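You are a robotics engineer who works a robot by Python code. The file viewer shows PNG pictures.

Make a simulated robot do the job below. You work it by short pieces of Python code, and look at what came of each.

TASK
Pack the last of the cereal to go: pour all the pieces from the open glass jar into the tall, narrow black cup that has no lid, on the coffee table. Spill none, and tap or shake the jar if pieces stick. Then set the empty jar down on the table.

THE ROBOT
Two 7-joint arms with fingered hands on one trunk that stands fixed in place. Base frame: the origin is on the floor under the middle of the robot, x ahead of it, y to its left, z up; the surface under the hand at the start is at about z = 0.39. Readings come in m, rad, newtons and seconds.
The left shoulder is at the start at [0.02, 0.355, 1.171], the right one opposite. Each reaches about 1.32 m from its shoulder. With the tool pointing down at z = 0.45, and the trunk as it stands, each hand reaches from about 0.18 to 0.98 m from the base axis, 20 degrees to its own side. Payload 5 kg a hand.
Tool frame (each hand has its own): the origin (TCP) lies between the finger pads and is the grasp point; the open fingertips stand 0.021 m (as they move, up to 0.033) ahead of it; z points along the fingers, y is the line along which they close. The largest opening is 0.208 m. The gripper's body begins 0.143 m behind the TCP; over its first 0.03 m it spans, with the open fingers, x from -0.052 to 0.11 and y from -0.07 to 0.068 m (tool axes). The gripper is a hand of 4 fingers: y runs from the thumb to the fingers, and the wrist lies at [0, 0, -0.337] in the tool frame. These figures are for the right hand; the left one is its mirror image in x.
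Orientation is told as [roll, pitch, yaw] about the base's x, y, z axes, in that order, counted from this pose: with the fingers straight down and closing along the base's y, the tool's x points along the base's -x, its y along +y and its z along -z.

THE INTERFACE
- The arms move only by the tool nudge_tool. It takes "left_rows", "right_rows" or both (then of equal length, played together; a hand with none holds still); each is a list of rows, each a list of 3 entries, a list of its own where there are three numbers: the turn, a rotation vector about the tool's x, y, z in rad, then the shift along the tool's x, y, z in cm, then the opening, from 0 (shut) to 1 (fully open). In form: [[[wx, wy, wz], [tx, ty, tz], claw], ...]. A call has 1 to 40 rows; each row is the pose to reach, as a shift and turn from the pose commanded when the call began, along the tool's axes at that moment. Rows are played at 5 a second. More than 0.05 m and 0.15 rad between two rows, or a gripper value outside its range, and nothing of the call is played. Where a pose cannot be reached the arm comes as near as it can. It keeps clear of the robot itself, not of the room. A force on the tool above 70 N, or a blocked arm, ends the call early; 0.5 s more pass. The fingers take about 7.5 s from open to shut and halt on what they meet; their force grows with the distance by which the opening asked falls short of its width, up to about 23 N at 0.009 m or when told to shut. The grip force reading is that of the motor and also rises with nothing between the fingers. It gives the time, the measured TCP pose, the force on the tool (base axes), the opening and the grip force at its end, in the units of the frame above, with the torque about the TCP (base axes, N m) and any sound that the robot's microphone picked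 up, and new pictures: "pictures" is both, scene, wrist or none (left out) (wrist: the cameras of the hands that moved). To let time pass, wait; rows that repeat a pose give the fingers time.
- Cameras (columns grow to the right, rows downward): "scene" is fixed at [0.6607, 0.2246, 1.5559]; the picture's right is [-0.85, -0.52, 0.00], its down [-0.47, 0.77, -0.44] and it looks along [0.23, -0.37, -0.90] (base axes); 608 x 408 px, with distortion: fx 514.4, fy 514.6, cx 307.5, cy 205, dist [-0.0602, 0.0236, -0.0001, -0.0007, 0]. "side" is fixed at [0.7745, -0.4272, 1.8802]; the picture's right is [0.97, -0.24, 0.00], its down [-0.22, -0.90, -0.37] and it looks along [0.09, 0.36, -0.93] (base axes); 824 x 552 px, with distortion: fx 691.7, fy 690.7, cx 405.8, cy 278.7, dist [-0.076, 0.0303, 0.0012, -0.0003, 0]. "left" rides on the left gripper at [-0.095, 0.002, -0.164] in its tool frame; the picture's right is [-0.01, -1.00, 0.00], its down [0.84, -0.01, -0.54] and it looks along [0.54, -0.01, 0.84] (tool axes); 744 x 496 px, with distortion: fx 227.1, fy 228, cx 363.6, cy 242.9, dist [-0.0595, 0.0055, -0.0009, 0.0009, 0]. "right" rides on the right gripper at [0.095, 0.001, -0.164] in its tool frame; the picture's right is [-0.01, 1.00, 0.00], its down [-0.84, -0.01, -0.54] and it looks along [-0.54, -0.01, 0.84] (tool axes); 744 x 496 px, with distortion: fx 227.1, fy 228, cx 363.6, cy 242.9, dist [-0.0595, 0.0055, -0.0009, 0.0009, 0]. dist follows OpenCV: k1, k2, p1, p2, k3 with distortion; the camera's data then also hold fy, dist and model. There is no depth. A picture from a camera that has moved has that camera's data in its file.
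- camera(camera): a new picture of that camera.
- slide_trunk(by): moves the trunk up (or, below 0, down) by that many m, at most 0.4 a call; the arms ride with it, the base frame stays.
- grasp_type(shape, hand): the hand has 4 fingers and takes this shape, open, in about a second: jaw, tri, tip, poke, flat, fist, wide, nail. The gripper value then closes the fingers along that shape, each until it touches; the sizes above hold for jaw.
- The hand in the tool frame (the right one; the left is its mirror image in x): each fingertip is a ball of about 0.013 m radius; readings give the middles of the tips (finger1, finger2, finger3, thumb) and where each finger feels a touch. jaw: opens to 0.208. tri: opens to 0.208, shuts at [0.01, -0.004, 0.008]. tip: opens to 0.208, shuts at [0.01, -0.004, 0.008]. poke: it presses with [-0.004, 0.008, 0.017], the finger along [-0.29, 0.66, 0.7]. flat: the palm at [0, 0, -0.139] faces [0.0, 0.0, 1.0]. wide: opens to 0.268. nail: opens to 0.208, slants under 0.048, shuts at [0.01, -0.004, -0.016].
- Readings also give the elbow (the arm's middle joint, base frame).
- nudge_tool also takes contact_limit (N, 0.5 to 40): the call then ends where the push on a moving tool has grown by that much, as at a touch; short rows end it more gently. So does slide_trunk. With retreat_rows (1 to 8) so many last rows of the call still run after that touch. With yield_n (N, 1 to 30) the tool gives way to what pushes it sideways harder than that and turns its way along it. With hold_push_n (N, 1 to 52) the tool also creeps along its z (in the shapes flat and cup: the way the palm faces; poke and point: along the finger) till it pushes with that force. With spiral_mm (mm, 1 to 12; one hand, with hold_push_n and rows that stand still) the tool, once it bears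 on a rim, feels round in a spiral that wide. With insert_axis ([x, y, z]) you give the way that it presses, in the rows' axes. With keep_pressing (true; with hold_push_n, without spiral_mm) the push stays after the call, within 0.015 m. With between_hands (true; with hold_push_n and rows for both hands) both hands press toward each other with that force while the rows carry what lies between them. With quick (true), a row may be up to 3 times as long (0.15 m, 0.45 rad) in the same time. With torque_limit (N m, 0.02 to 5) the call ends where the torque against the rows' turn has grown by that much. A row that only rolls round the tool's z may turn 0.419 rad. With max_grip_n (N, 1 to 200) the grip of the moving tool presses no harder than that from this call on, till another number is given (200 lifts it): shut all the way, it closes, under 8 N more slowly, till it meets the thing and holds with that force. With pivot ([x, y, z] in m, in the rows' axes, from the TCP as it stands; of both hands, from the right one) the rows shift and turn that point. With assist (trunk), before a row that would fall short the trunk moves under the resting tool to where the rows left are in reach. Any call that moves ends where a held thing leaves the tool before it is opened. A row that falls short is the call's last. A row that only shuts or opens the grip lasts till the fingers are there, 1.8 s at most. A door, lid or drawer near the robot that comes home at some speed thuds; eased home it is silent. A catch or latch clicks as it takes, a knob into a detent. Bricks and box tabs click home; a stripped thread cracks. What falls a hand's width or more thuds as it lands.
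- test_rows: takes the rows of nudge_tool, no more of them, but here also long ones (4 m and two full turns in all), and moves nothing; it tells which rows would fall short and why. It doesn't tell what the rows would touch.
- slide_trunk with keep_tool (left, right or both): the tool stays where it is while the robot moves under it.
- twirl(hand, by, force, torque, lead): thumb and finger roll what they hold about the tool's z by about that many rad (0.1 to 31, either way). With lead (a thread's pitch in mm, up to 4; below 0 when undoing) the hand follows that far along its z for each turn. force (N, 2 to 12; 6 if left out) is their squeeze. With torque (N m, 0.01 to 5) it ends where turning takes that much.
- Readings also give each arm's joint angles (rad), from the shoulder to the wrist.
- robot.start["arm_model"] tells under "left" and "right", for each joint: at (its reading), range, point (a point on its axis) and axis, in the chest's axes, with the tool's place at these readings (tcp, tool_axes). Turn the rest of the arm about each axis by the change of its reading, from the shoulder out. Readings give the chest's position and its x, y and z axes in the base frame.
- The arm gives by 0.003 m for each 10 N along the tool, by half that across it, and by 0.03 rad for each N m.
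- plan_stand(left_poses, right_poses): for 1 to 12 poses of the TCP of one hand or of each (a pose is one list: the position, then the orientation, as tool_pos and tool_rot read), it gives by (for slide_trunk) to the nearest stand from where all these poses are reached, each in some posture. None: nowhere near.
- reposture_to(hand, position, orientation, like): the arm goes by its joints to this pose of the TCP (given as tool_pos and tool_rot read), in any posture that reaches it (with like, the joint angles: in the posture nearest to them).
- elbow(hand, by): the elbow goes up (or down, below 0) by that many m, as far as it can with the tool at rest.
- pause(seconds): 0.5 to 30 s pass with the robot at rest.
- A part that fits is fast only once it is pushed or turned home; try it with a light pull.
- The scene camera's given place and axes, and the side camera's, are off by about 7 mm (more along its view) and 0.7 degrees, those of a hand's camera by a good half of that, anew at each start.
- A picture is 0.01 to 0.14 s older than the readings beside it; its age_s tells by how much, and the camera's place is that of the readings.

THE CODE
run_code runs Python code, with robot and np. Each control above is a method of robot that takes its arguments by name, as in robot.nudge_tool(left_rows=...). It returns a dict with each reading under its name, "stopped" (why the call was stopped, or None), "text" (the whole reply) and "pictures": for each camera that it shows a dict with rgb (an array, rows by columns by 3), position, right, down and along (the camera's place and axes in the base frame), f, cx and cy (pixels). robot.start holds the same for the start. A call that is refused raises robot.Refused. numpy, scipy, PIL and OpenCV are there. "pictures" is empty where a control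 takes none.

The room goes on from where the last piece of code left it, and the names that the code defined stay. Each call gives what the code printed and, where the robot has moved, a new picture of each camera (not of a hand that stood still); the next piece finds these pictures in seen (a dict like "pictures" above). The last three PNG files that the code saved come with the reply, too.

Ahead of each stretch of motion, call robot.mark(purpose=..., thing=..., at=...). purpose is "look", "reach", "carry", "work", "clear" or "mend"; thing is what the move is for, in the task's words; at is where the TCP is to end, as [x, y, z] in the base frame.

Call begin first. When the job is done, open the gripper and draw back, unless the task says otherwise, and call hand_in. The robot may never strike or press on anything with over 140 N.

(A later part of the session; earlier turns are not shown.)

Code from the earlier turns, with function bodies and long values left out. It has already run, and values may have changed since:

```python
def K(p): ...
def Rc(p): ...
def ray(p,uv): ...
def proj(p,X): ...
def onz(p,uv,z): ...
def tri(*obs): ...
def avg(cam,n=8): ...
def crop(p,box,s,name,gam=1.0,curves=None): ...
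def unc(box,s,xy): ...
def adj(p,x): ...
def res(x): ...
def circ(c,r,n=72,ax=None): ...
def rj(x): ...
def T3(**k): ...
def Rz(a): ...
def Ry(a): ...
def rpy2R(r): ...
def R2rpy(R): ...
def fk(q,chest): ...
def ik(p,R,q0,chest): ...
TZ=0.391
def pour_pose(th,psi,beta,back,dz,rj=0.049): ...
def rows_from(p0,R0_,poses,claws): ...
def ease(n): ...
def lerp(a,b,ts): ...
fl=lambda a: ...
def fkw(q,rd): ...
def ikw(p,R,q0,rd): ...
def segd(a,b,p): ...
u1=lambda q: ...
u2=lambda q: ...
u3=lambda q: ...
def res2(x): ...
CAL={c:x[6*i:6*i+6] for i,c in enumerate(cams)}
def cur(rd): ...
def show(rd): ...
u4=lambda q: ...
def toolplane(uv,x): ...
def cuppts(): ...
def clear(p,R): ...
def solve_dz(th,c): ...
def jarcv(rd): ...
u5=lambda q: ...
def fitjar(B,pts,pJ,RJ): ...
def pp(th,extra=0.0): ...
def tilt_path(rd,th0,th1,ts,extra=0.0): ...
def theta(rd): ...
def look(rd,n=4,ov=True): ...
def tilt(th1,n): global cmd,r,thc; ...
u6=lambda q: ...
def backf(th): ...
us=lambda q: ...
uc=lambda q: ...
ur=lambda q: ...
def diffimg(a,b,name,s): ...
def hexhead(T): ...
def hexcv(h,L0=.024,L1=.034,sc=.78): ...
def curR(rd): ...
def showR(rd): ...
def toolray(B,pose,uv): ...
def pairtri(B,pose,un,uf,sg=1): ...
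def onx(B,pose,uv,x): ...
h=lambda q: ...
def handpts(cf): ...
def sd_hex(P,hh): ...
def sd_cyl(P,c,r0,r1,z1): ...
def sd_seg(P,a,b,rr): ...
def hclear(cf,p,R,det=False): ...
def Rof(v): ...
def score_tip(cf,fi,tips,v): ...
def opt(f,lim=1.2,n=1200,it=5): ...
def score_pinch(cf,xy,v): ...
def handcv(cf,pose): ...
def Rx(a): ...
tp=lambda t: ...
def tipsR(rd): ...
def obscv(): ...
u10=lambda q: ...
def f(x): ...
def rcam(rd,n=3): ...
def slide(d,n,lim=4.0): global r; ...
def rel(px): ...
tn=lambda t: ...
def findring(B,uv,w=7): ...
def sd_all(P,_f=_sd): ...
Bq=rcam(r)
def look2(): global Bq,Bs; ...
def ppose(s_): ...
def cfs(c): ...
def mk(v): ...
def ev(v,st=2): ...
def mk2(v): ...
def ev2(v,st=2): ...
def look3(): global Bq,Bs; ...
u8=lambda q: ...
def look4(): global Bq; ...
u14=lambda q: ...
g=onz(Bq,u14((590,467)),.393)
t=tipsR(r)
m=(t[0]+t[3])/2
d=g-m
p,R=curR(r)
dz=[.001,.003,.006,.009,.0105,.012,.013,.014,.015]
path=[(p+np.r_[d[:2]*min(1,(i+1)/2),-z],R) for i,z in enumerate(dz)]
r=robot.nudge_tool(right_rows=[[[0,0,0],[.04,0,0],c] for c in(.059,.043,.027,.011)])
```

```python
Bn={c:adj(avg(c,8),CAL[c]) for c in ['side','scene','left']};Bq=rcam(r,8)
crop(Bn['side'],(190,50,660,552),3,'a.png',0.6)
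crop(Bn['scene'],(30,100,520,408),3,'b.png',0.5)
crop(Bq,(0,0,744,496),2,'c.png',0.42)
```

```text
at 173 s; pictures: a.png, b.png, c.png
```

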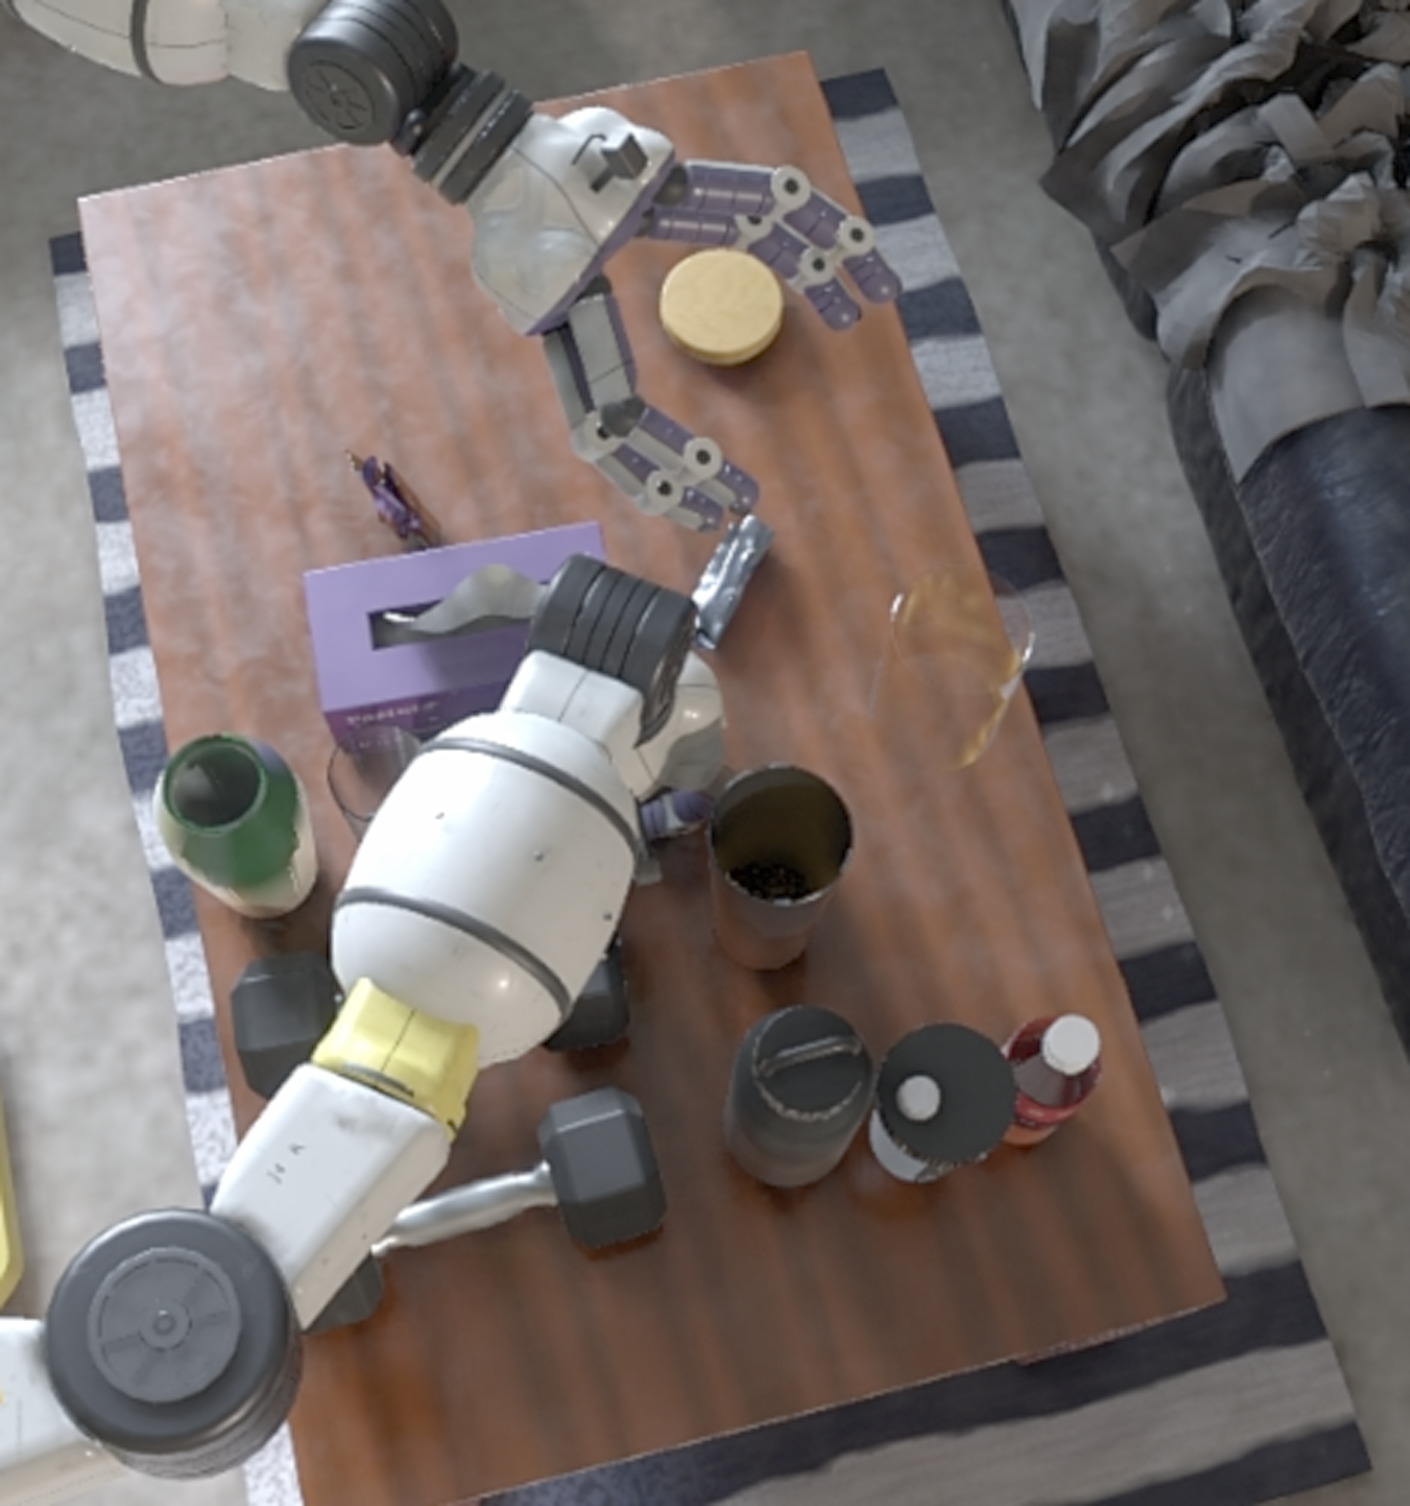

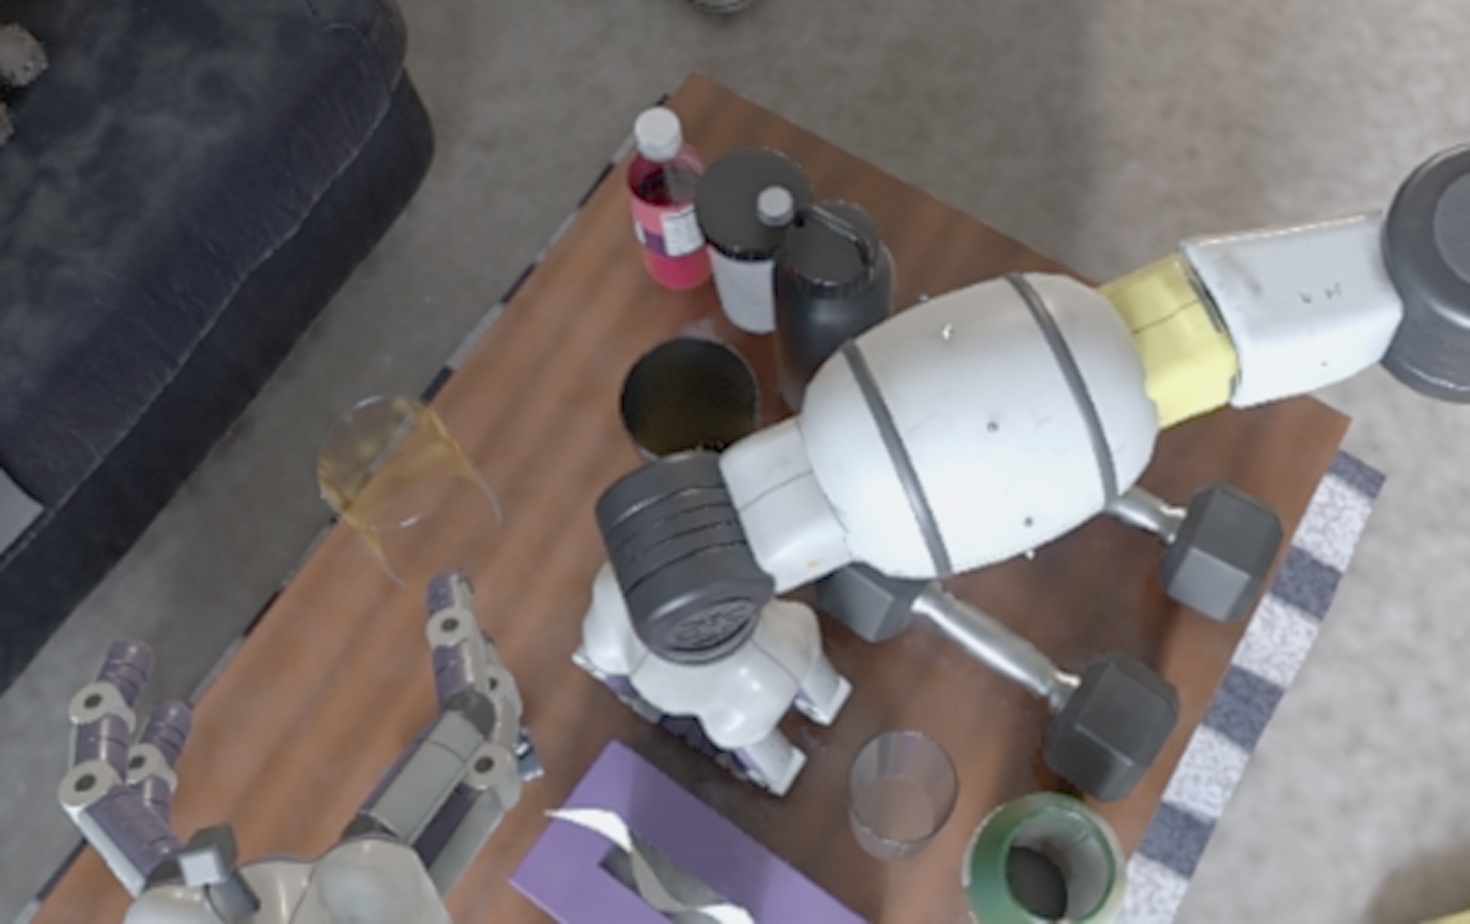

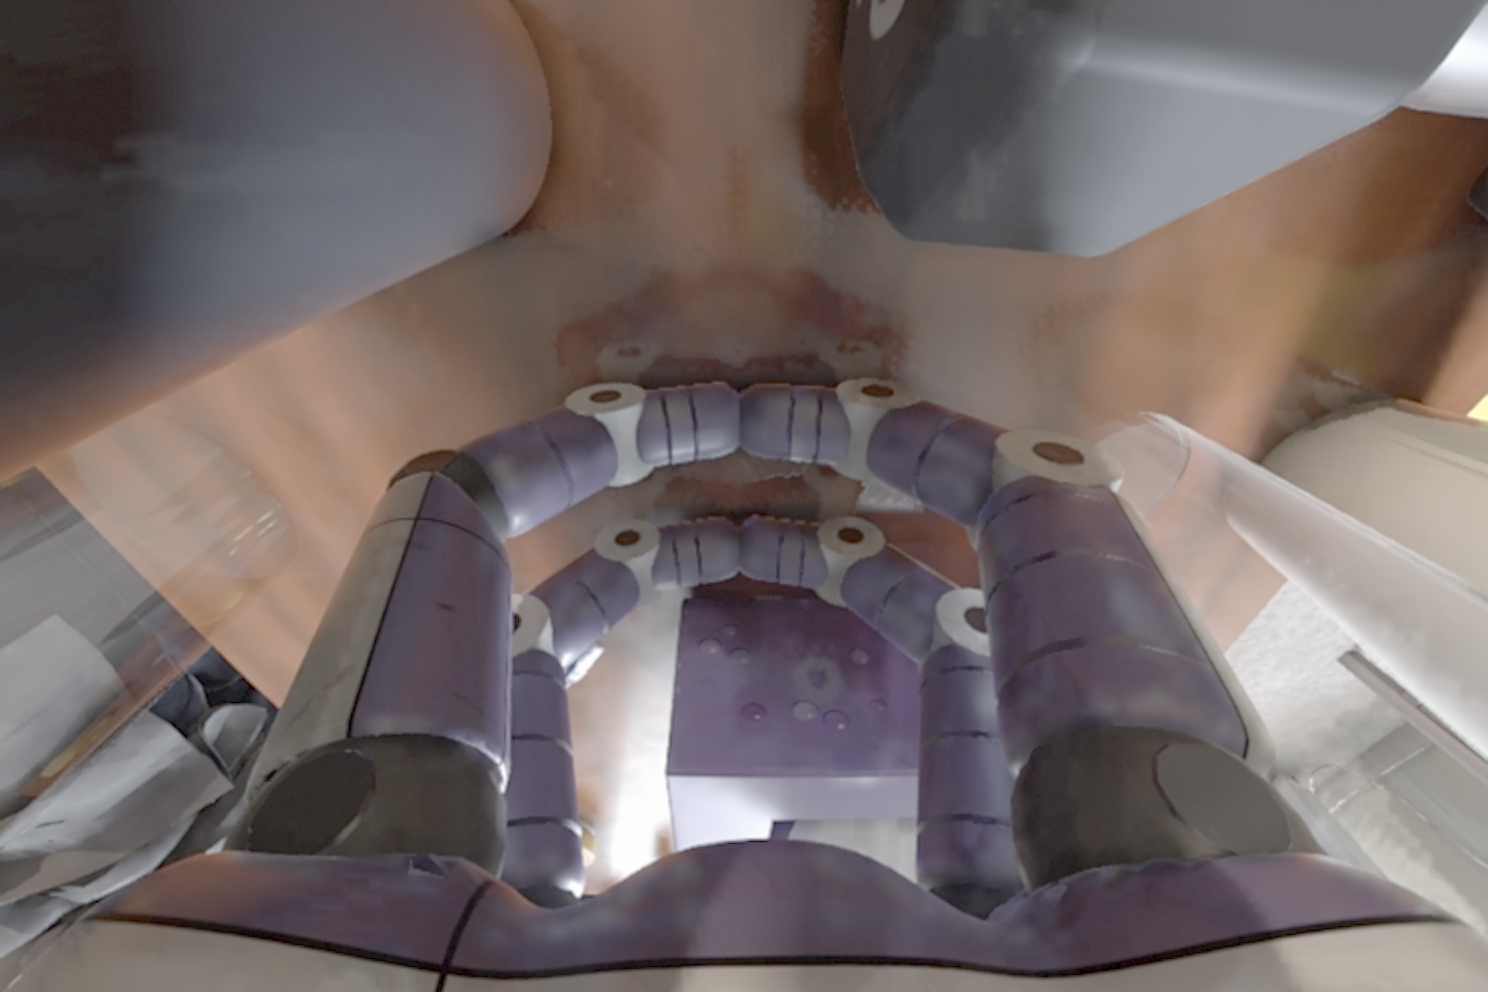

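```python
p,R=curR(r)
robot.mark(purpose="mend",thing="spilled cereal piece",at=fl(p+[0,0,.04]))
r=robot.nudge_tool(right_rows=rows_from(p,R,[(p+[0,0,z],R) for z in(.003,.008,.016,.024,.032,.04)],.011)); showR(r); print(tipsR(r))
Bn={c:adj(avg(c,5),CAL[c]) for c in ['side','scene','left']};Bq=rcam(r,5)
crop(Bq,(170,0,570,330),4,'a.png',0.42)
crop(Bn['left'],(330,120,744,496),3,'b.png',0.5,[(tipsR(r),(255,255,0))])
crop(Bq,(325,165,415,250),12,'c.png',0.4)
```

```text
time: 174.4
right_tool_pos: [0.8642, 0.0666, 0.427]
right_tool_rot: [0.005, -0.04, 1.567]
right_ft_force: [0.4, -0.6, -0.4]
right_moment: [-0.04, 0.05, 0.0]
right_width: 0.0002
right_grasp_force: 3.0
right_shape: nail
right_fingertips: [[0.0294, 0.0105, -0.017], [-0.0294, 0.0107, -0.0158], [-0.0282, -0.0112, -0.0156], [0.0288, -0.0119, -0.0157]]
right_joint angles: [1.644, -0.026, -1.642, 0.916, -1.557, 1.445, 0.946]
right_elbow: [0.561, -0.3052, 0.8117]
right joints allow a turn about the tool's z of: [1.92, -3.84]
chest position: [0.0361, -0.0004, 0.8517]
[[0.8537 0.0366 0.4429]
 [0.8537 0.0954 0.444 ]
 [0.8756 0.0941 0.4437]
 [0.8761 0.0372 0.4415]]
at 174 s; pictures: scene, right, side, a.png, b.png, c.png
```

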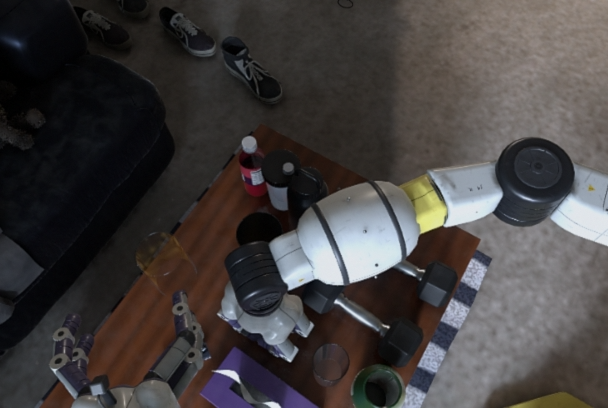

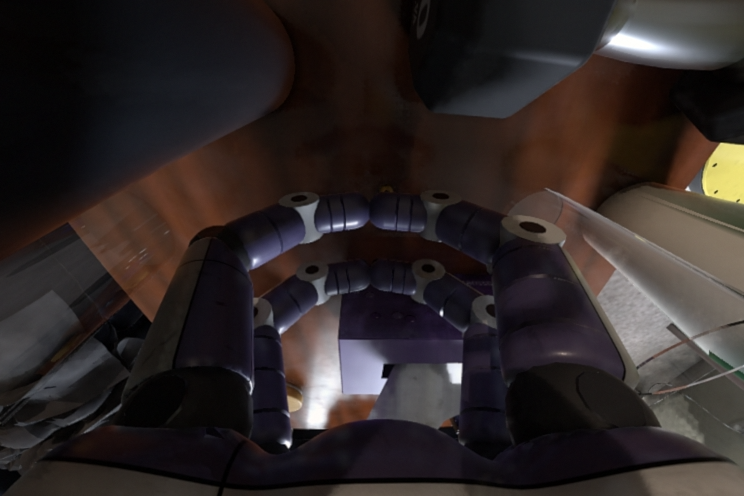

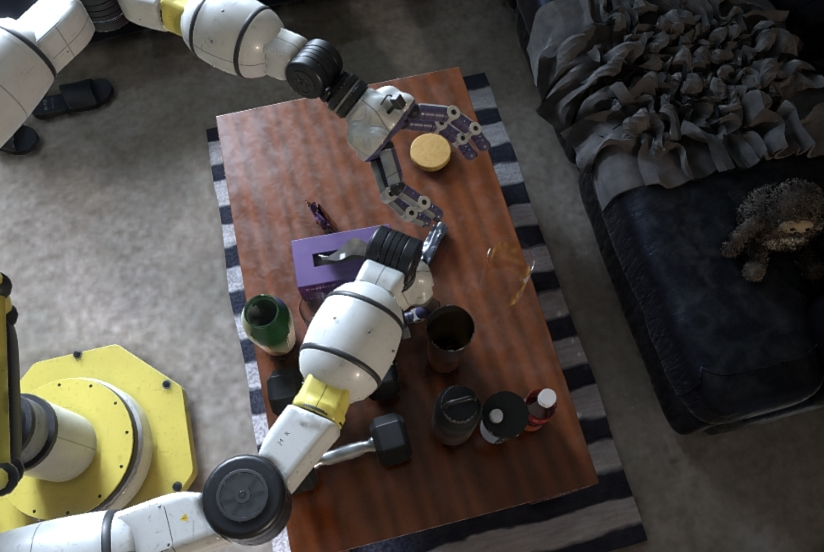

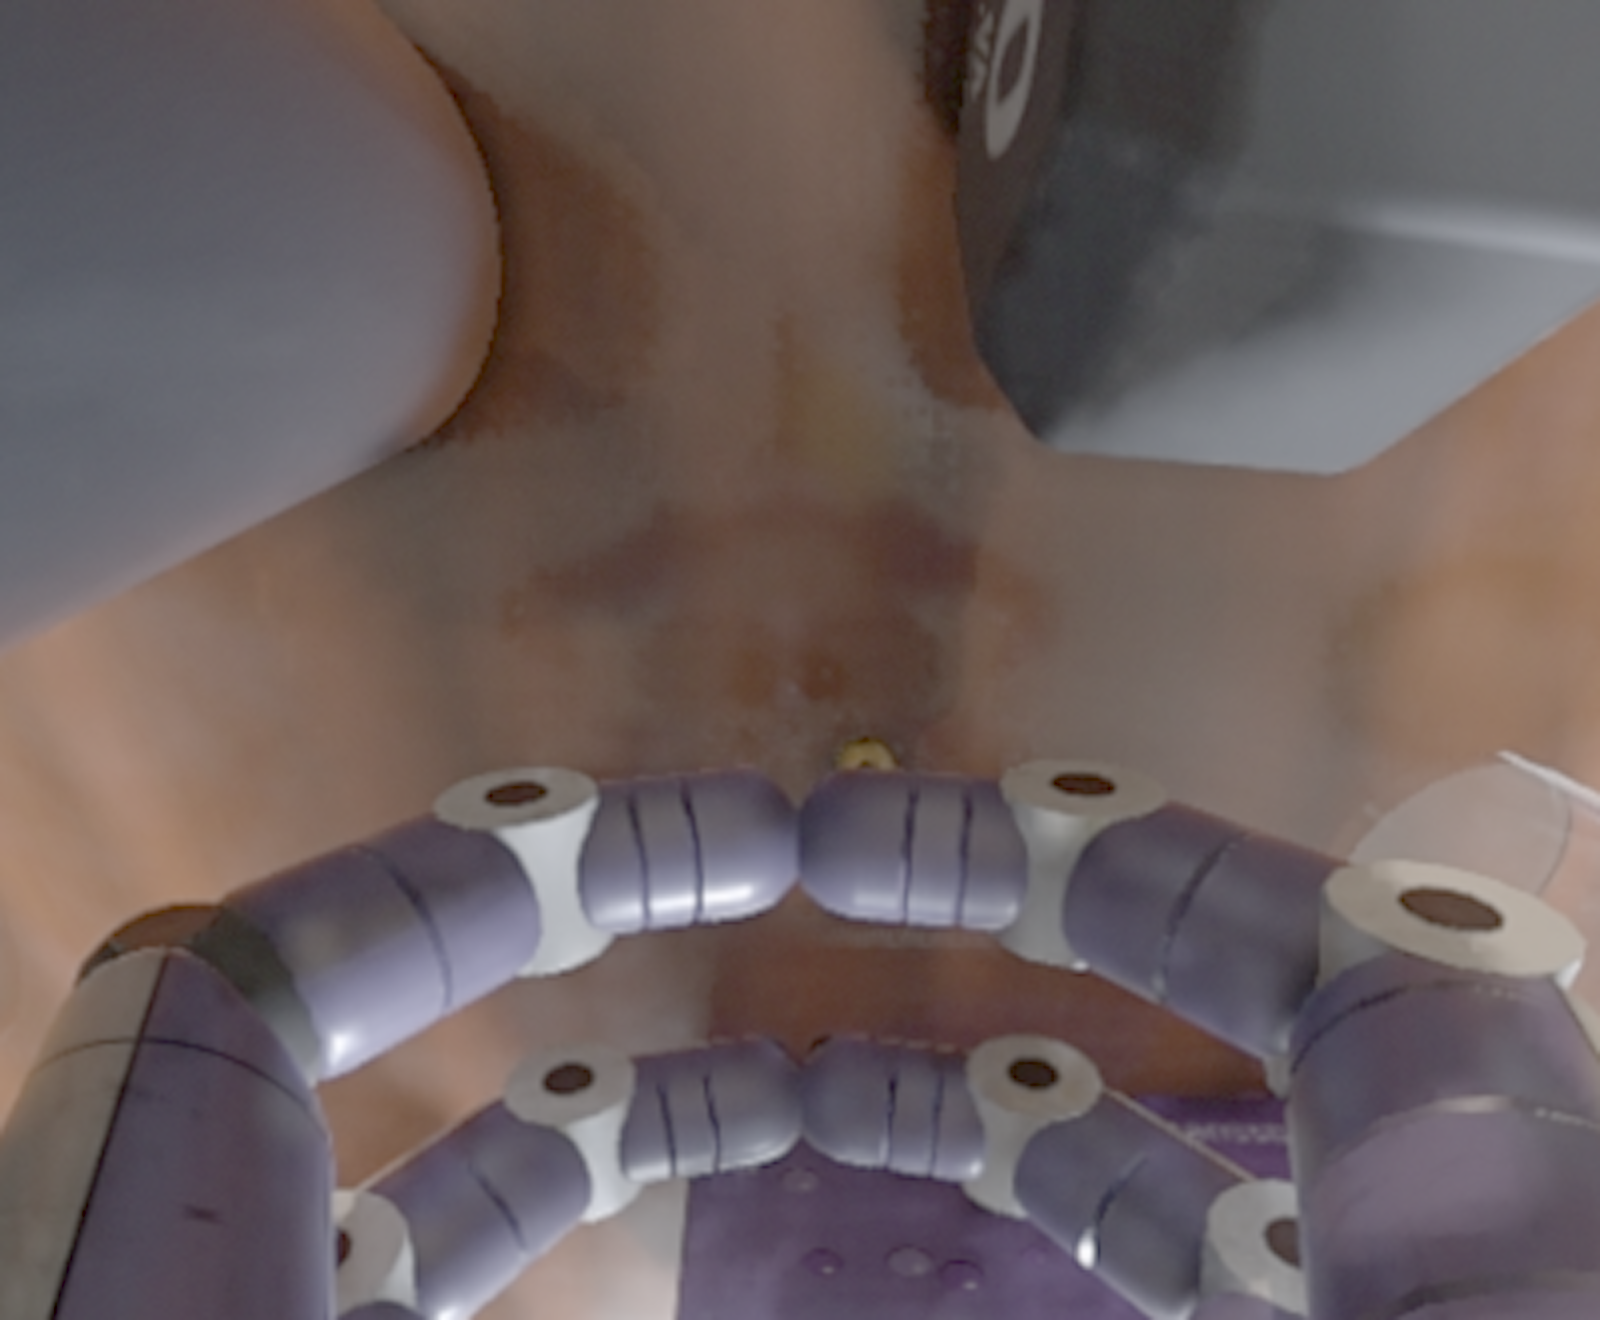

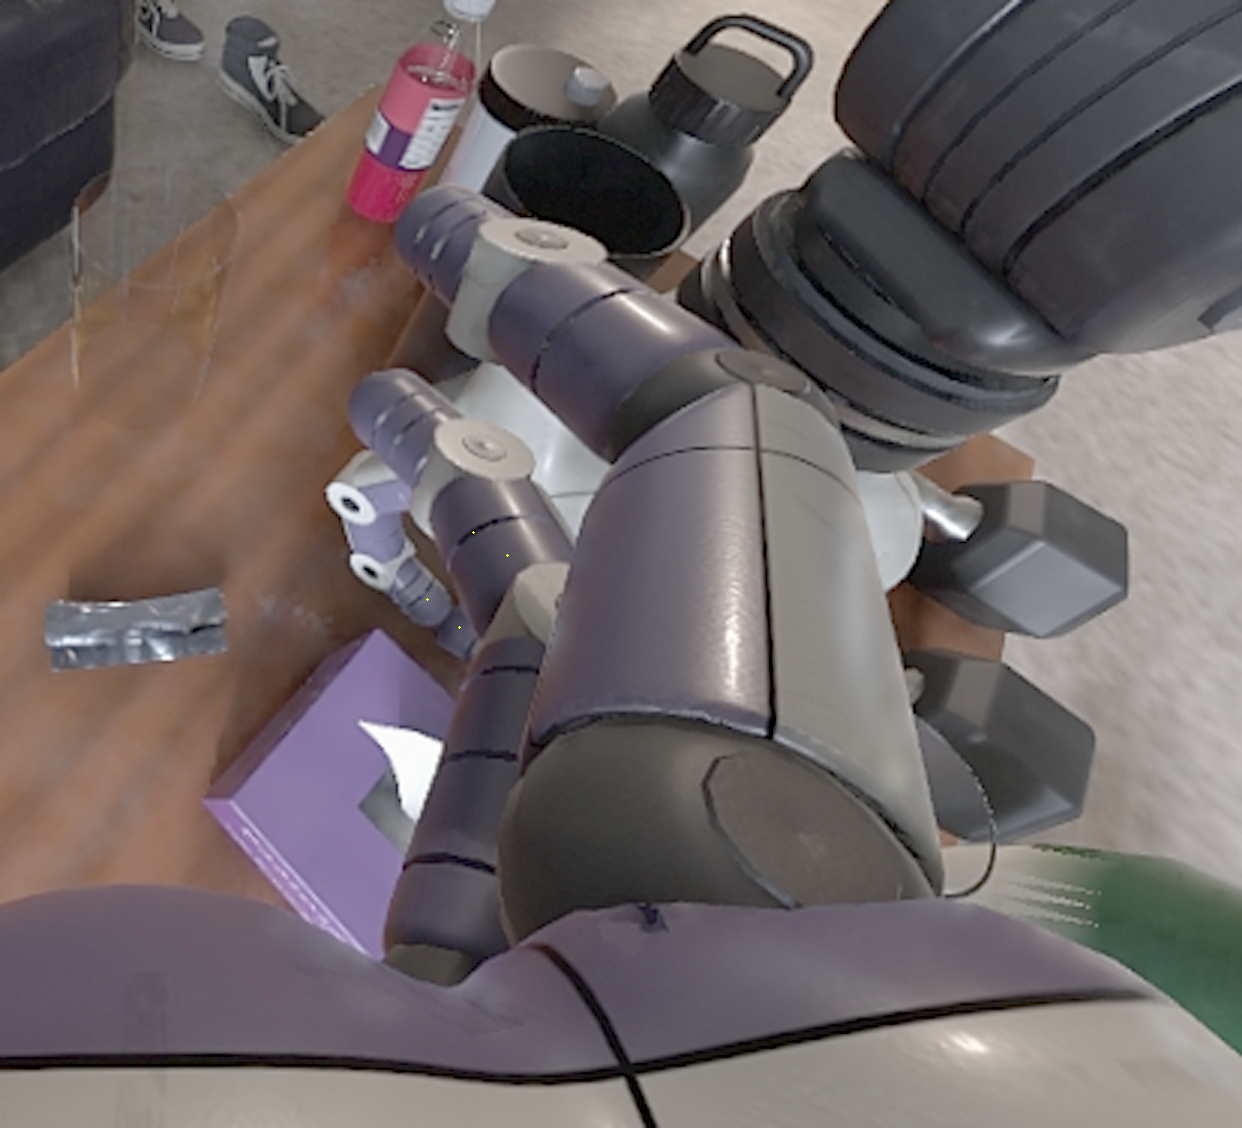

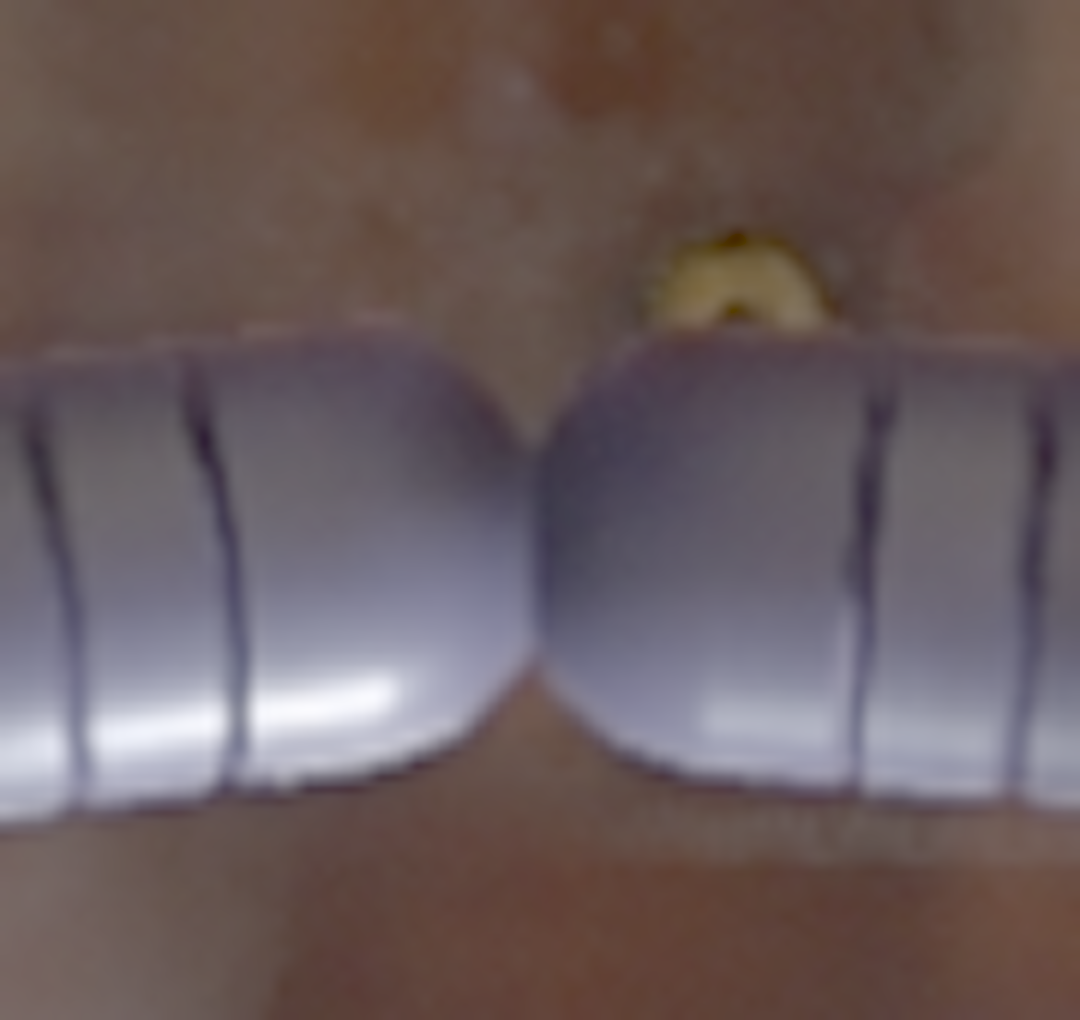

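```python
ring7=onz(Bq,unc((325,165),12,(738,320)),.3925);print(ring7,hclear('nail',*tn([ring7[0],ring7[1],TZ+.013]),True),hclear('j0',*tn([ring7[0],ring7[1],TZ+.04]),True))
r=robot.nudge_tool(right_rows=[[[0,0,0],[0,0,0],c] for c in(.04,.017)]); showR(r)
Bq=rcam(r,5);crop(Bq,(325,165,415,250),14,'a.png',0.45)
```

```text
[0.8492 0.0436 0.3925] {'db2': 0.0376, 'cup': 0.0364, 'glass': 0.0121, 'box': 0.0226} {'cup': 0.0348, 'glass': 0.0276, 'box': 0.0222}
time: 176.1
right_tool_pos: [0.8643, 0.0664, 0.4275]
right_tool_rot: [0.008, -0.038, 1.566]
right_ft_force: [0.2, 0.3, -0.2]
right_mean force: [-0.12, -0.12, 0.16]
right_moment: [-0.02, -0.02, 0.0]
right_width: 0.0002
right_grasp_force: 2.9
right_shape: nail
right_fingertips: [[0.0292, 0.0107, -0.0161], [-0.0294, 0.0107, -0.0158], [-0.0282, -0.0112, -0.0156], [0.0287, -0.0105, -0.0162]]
right_joint angles: [1.644, -0.028, -1.642, 0.915, -1.557, 1.447, 0.946]
right_elbow: [0.5626, -0.3051, 0.806]
right joints allow a turn about the tool's z of: [1.92, -3.84]
chest position: [0.0361, -0.0004, 0.8518]
at 176 s; pictures: scene, side, a.png
```

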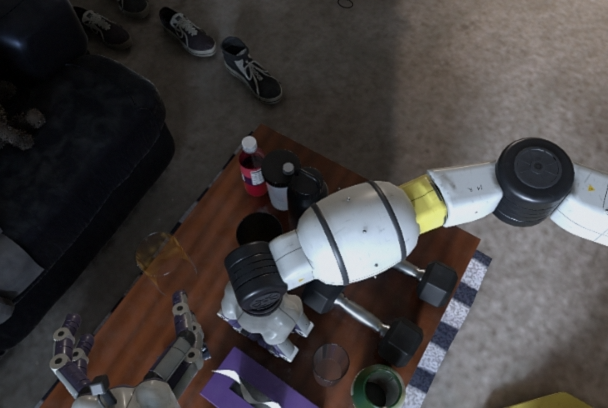

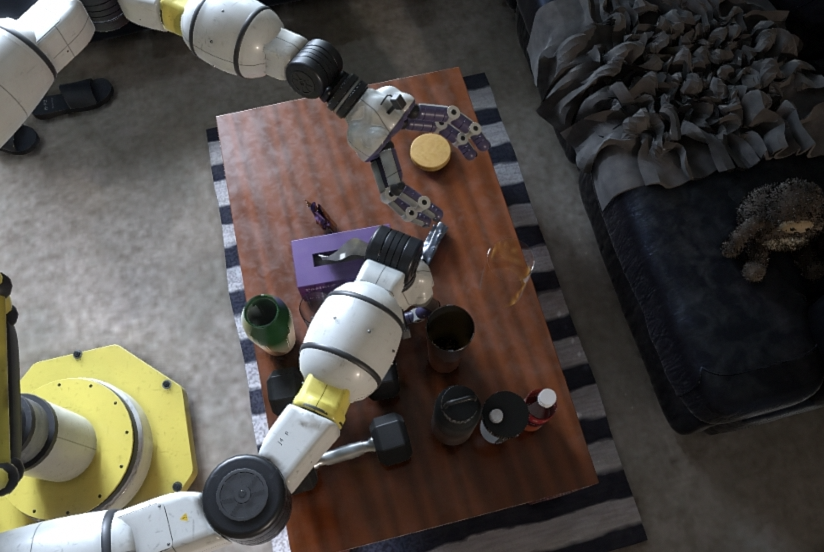

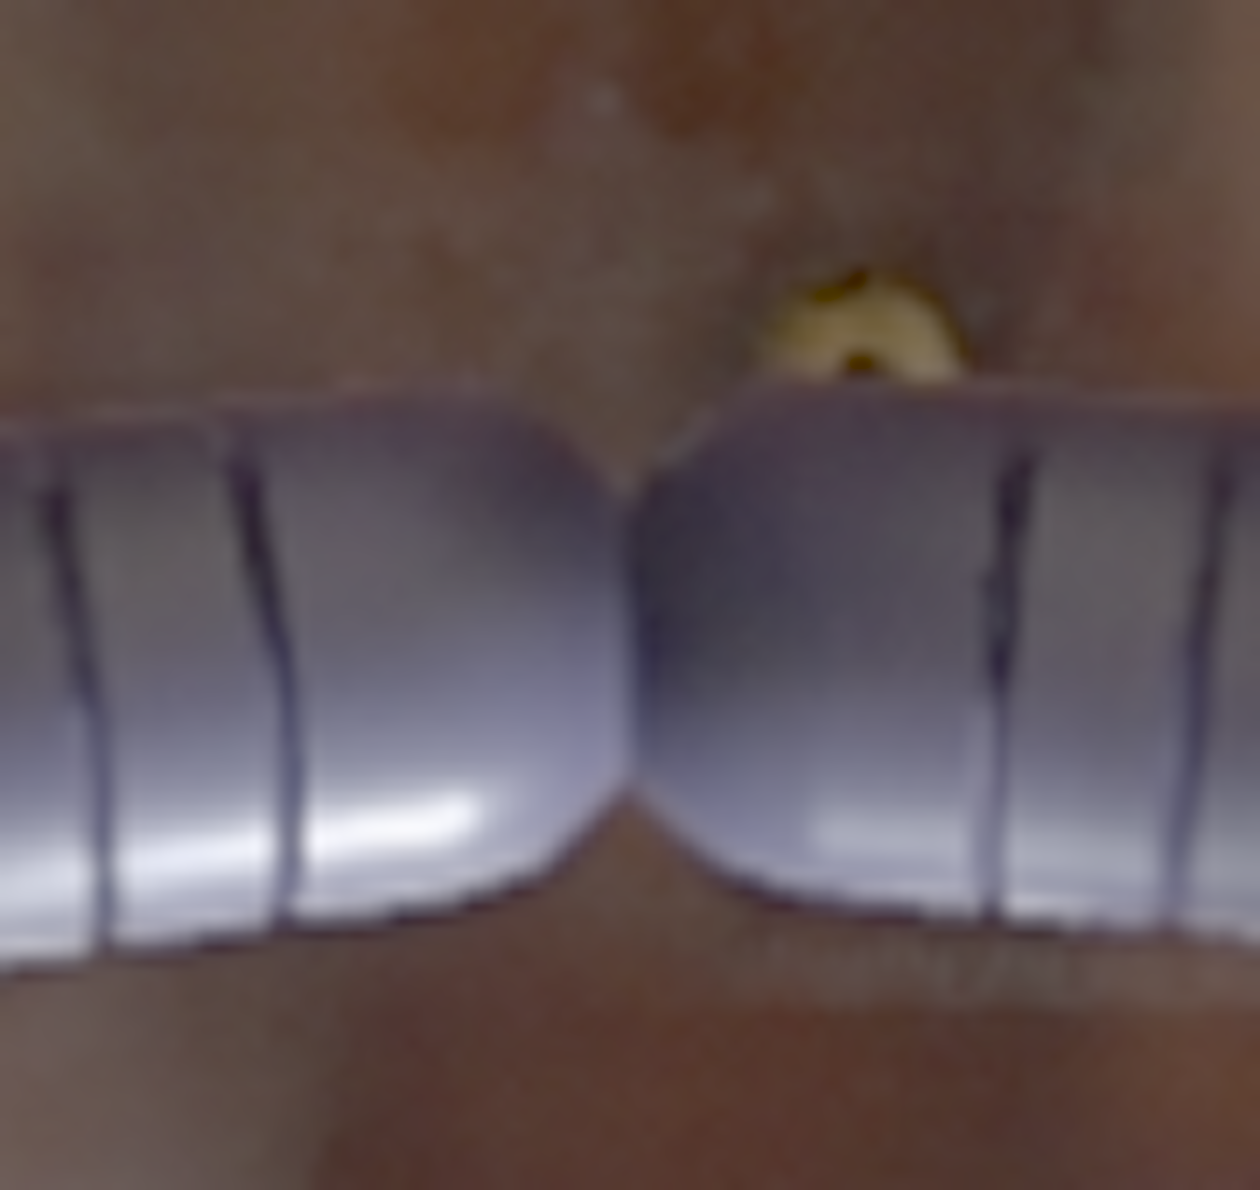

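```python
t=tipsR(r);m=(t[0]+t[3])/2;d=ring7-m;p,R=curR(r)
robot.mark(purpose="mend",thing="spilled cereal piece",at=fl(p+d+[0,0,.0105]))
r=robot.nudge_tool(right_rows=rows_from(p,R,[(p+np.r_[d[:2],-.026]*k,R) for k in(.3,.7,1)],[.03,.045,.0203]));print(r['right_width'],r['right_fingertips'],tipsR(r)[[0,3]])
Bq=rcam(r,5);crop(Bq,(325,165,415,250),14,'a.png',0.45)
```

```text
0.0051 [[0.0284, 0.0155, -0.0151], [-0.0291, 0.0146, -0.0146], [-0.0285, -0.0146, -0.0145], [0.0289, -0.015, -0.016]] [[0.834  0.0433 0.4165]
 [0.8645 0.0427 0.4172]]
at 177 s; pictures: scene, right, side, a.png
```

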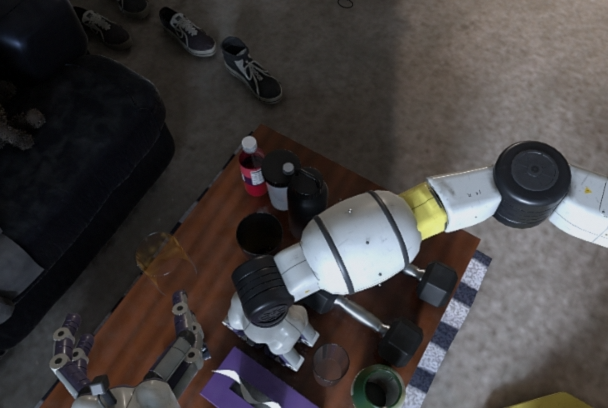

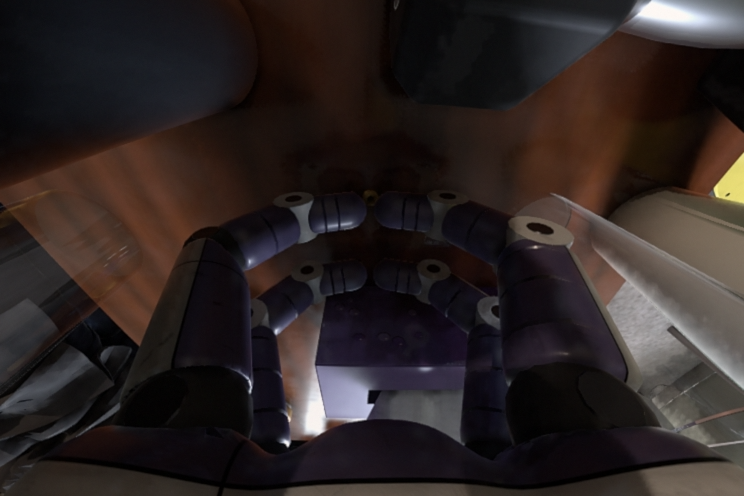

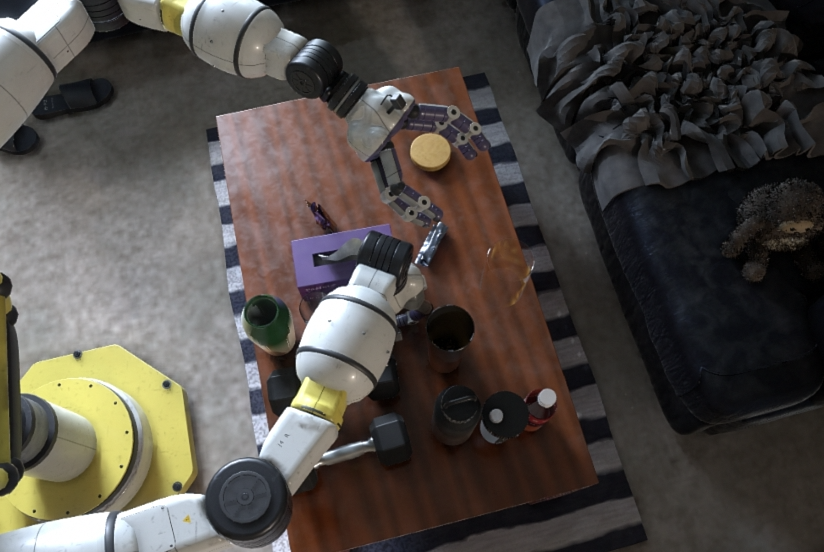

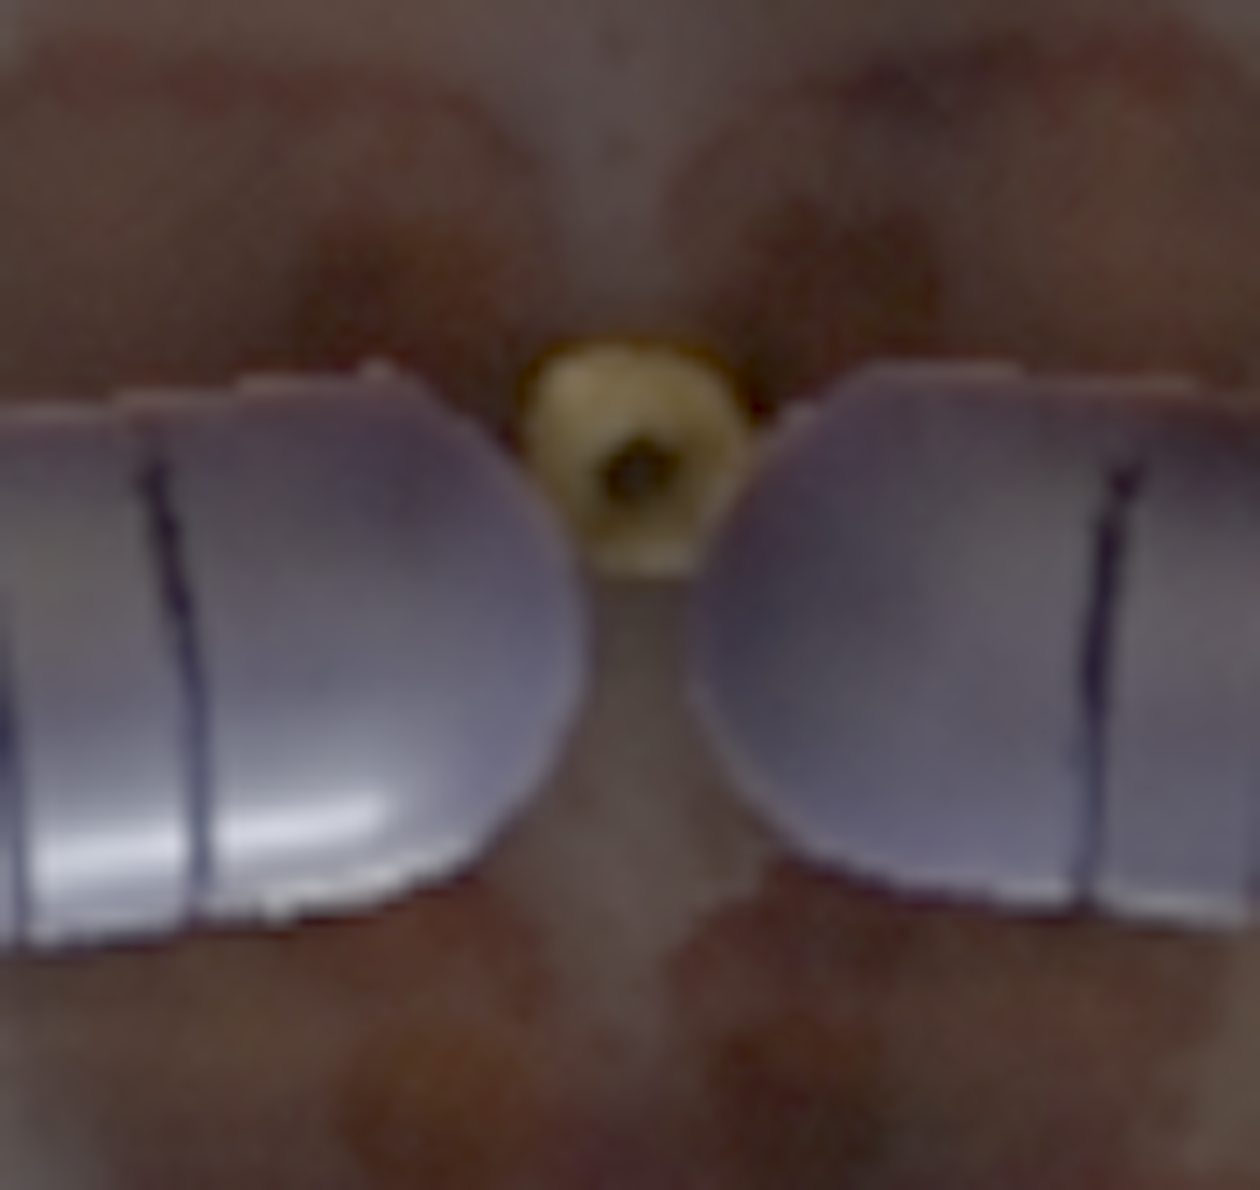

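```python
def godown(px,zring=.3925):
    global r
    g=onz(Bq,u14(px),zring);t=tipsR(r);m=(t[0]+t[3])/2;d=g-m;print(g,d)
    p,R=curR(r);H=m[2]-.4032
    dz=[.0005,.002,H*.45,H*.75,H-.0015,H-.0003,H+.0008,H+.002,H+.003,H+.004]
    r=robot.nudge_tool(right_rows=rows_from(p,R,[(p+np.r_[d[:2]*min(1,(i+1)/2),-z],R) for i,z in enumerate(dz)],[.05,.075]+[.075]*8),contact_limit=2.5)
    print(r['stopped'],r['right_ft_force'],r.get('right_touch'),r['right_tool_pos'])
godown((637,462)); look4()
```

```text
[0.8494 0.0442 0.3925] [ 0.0002  0.0012 -0.0243]
stopped in row 10 (right hand): the force on the tool changed by as much as was asked; the commanded pose now lies on the row's line, as far along as the tool got [0.4, 0.4, -0.2] [None, None, None, [0.0297, -0.0205, -0.0038]] [0.8498, 0.0733, 0.3876]
at 180 s; pictures: scene, right, side, a.png
```

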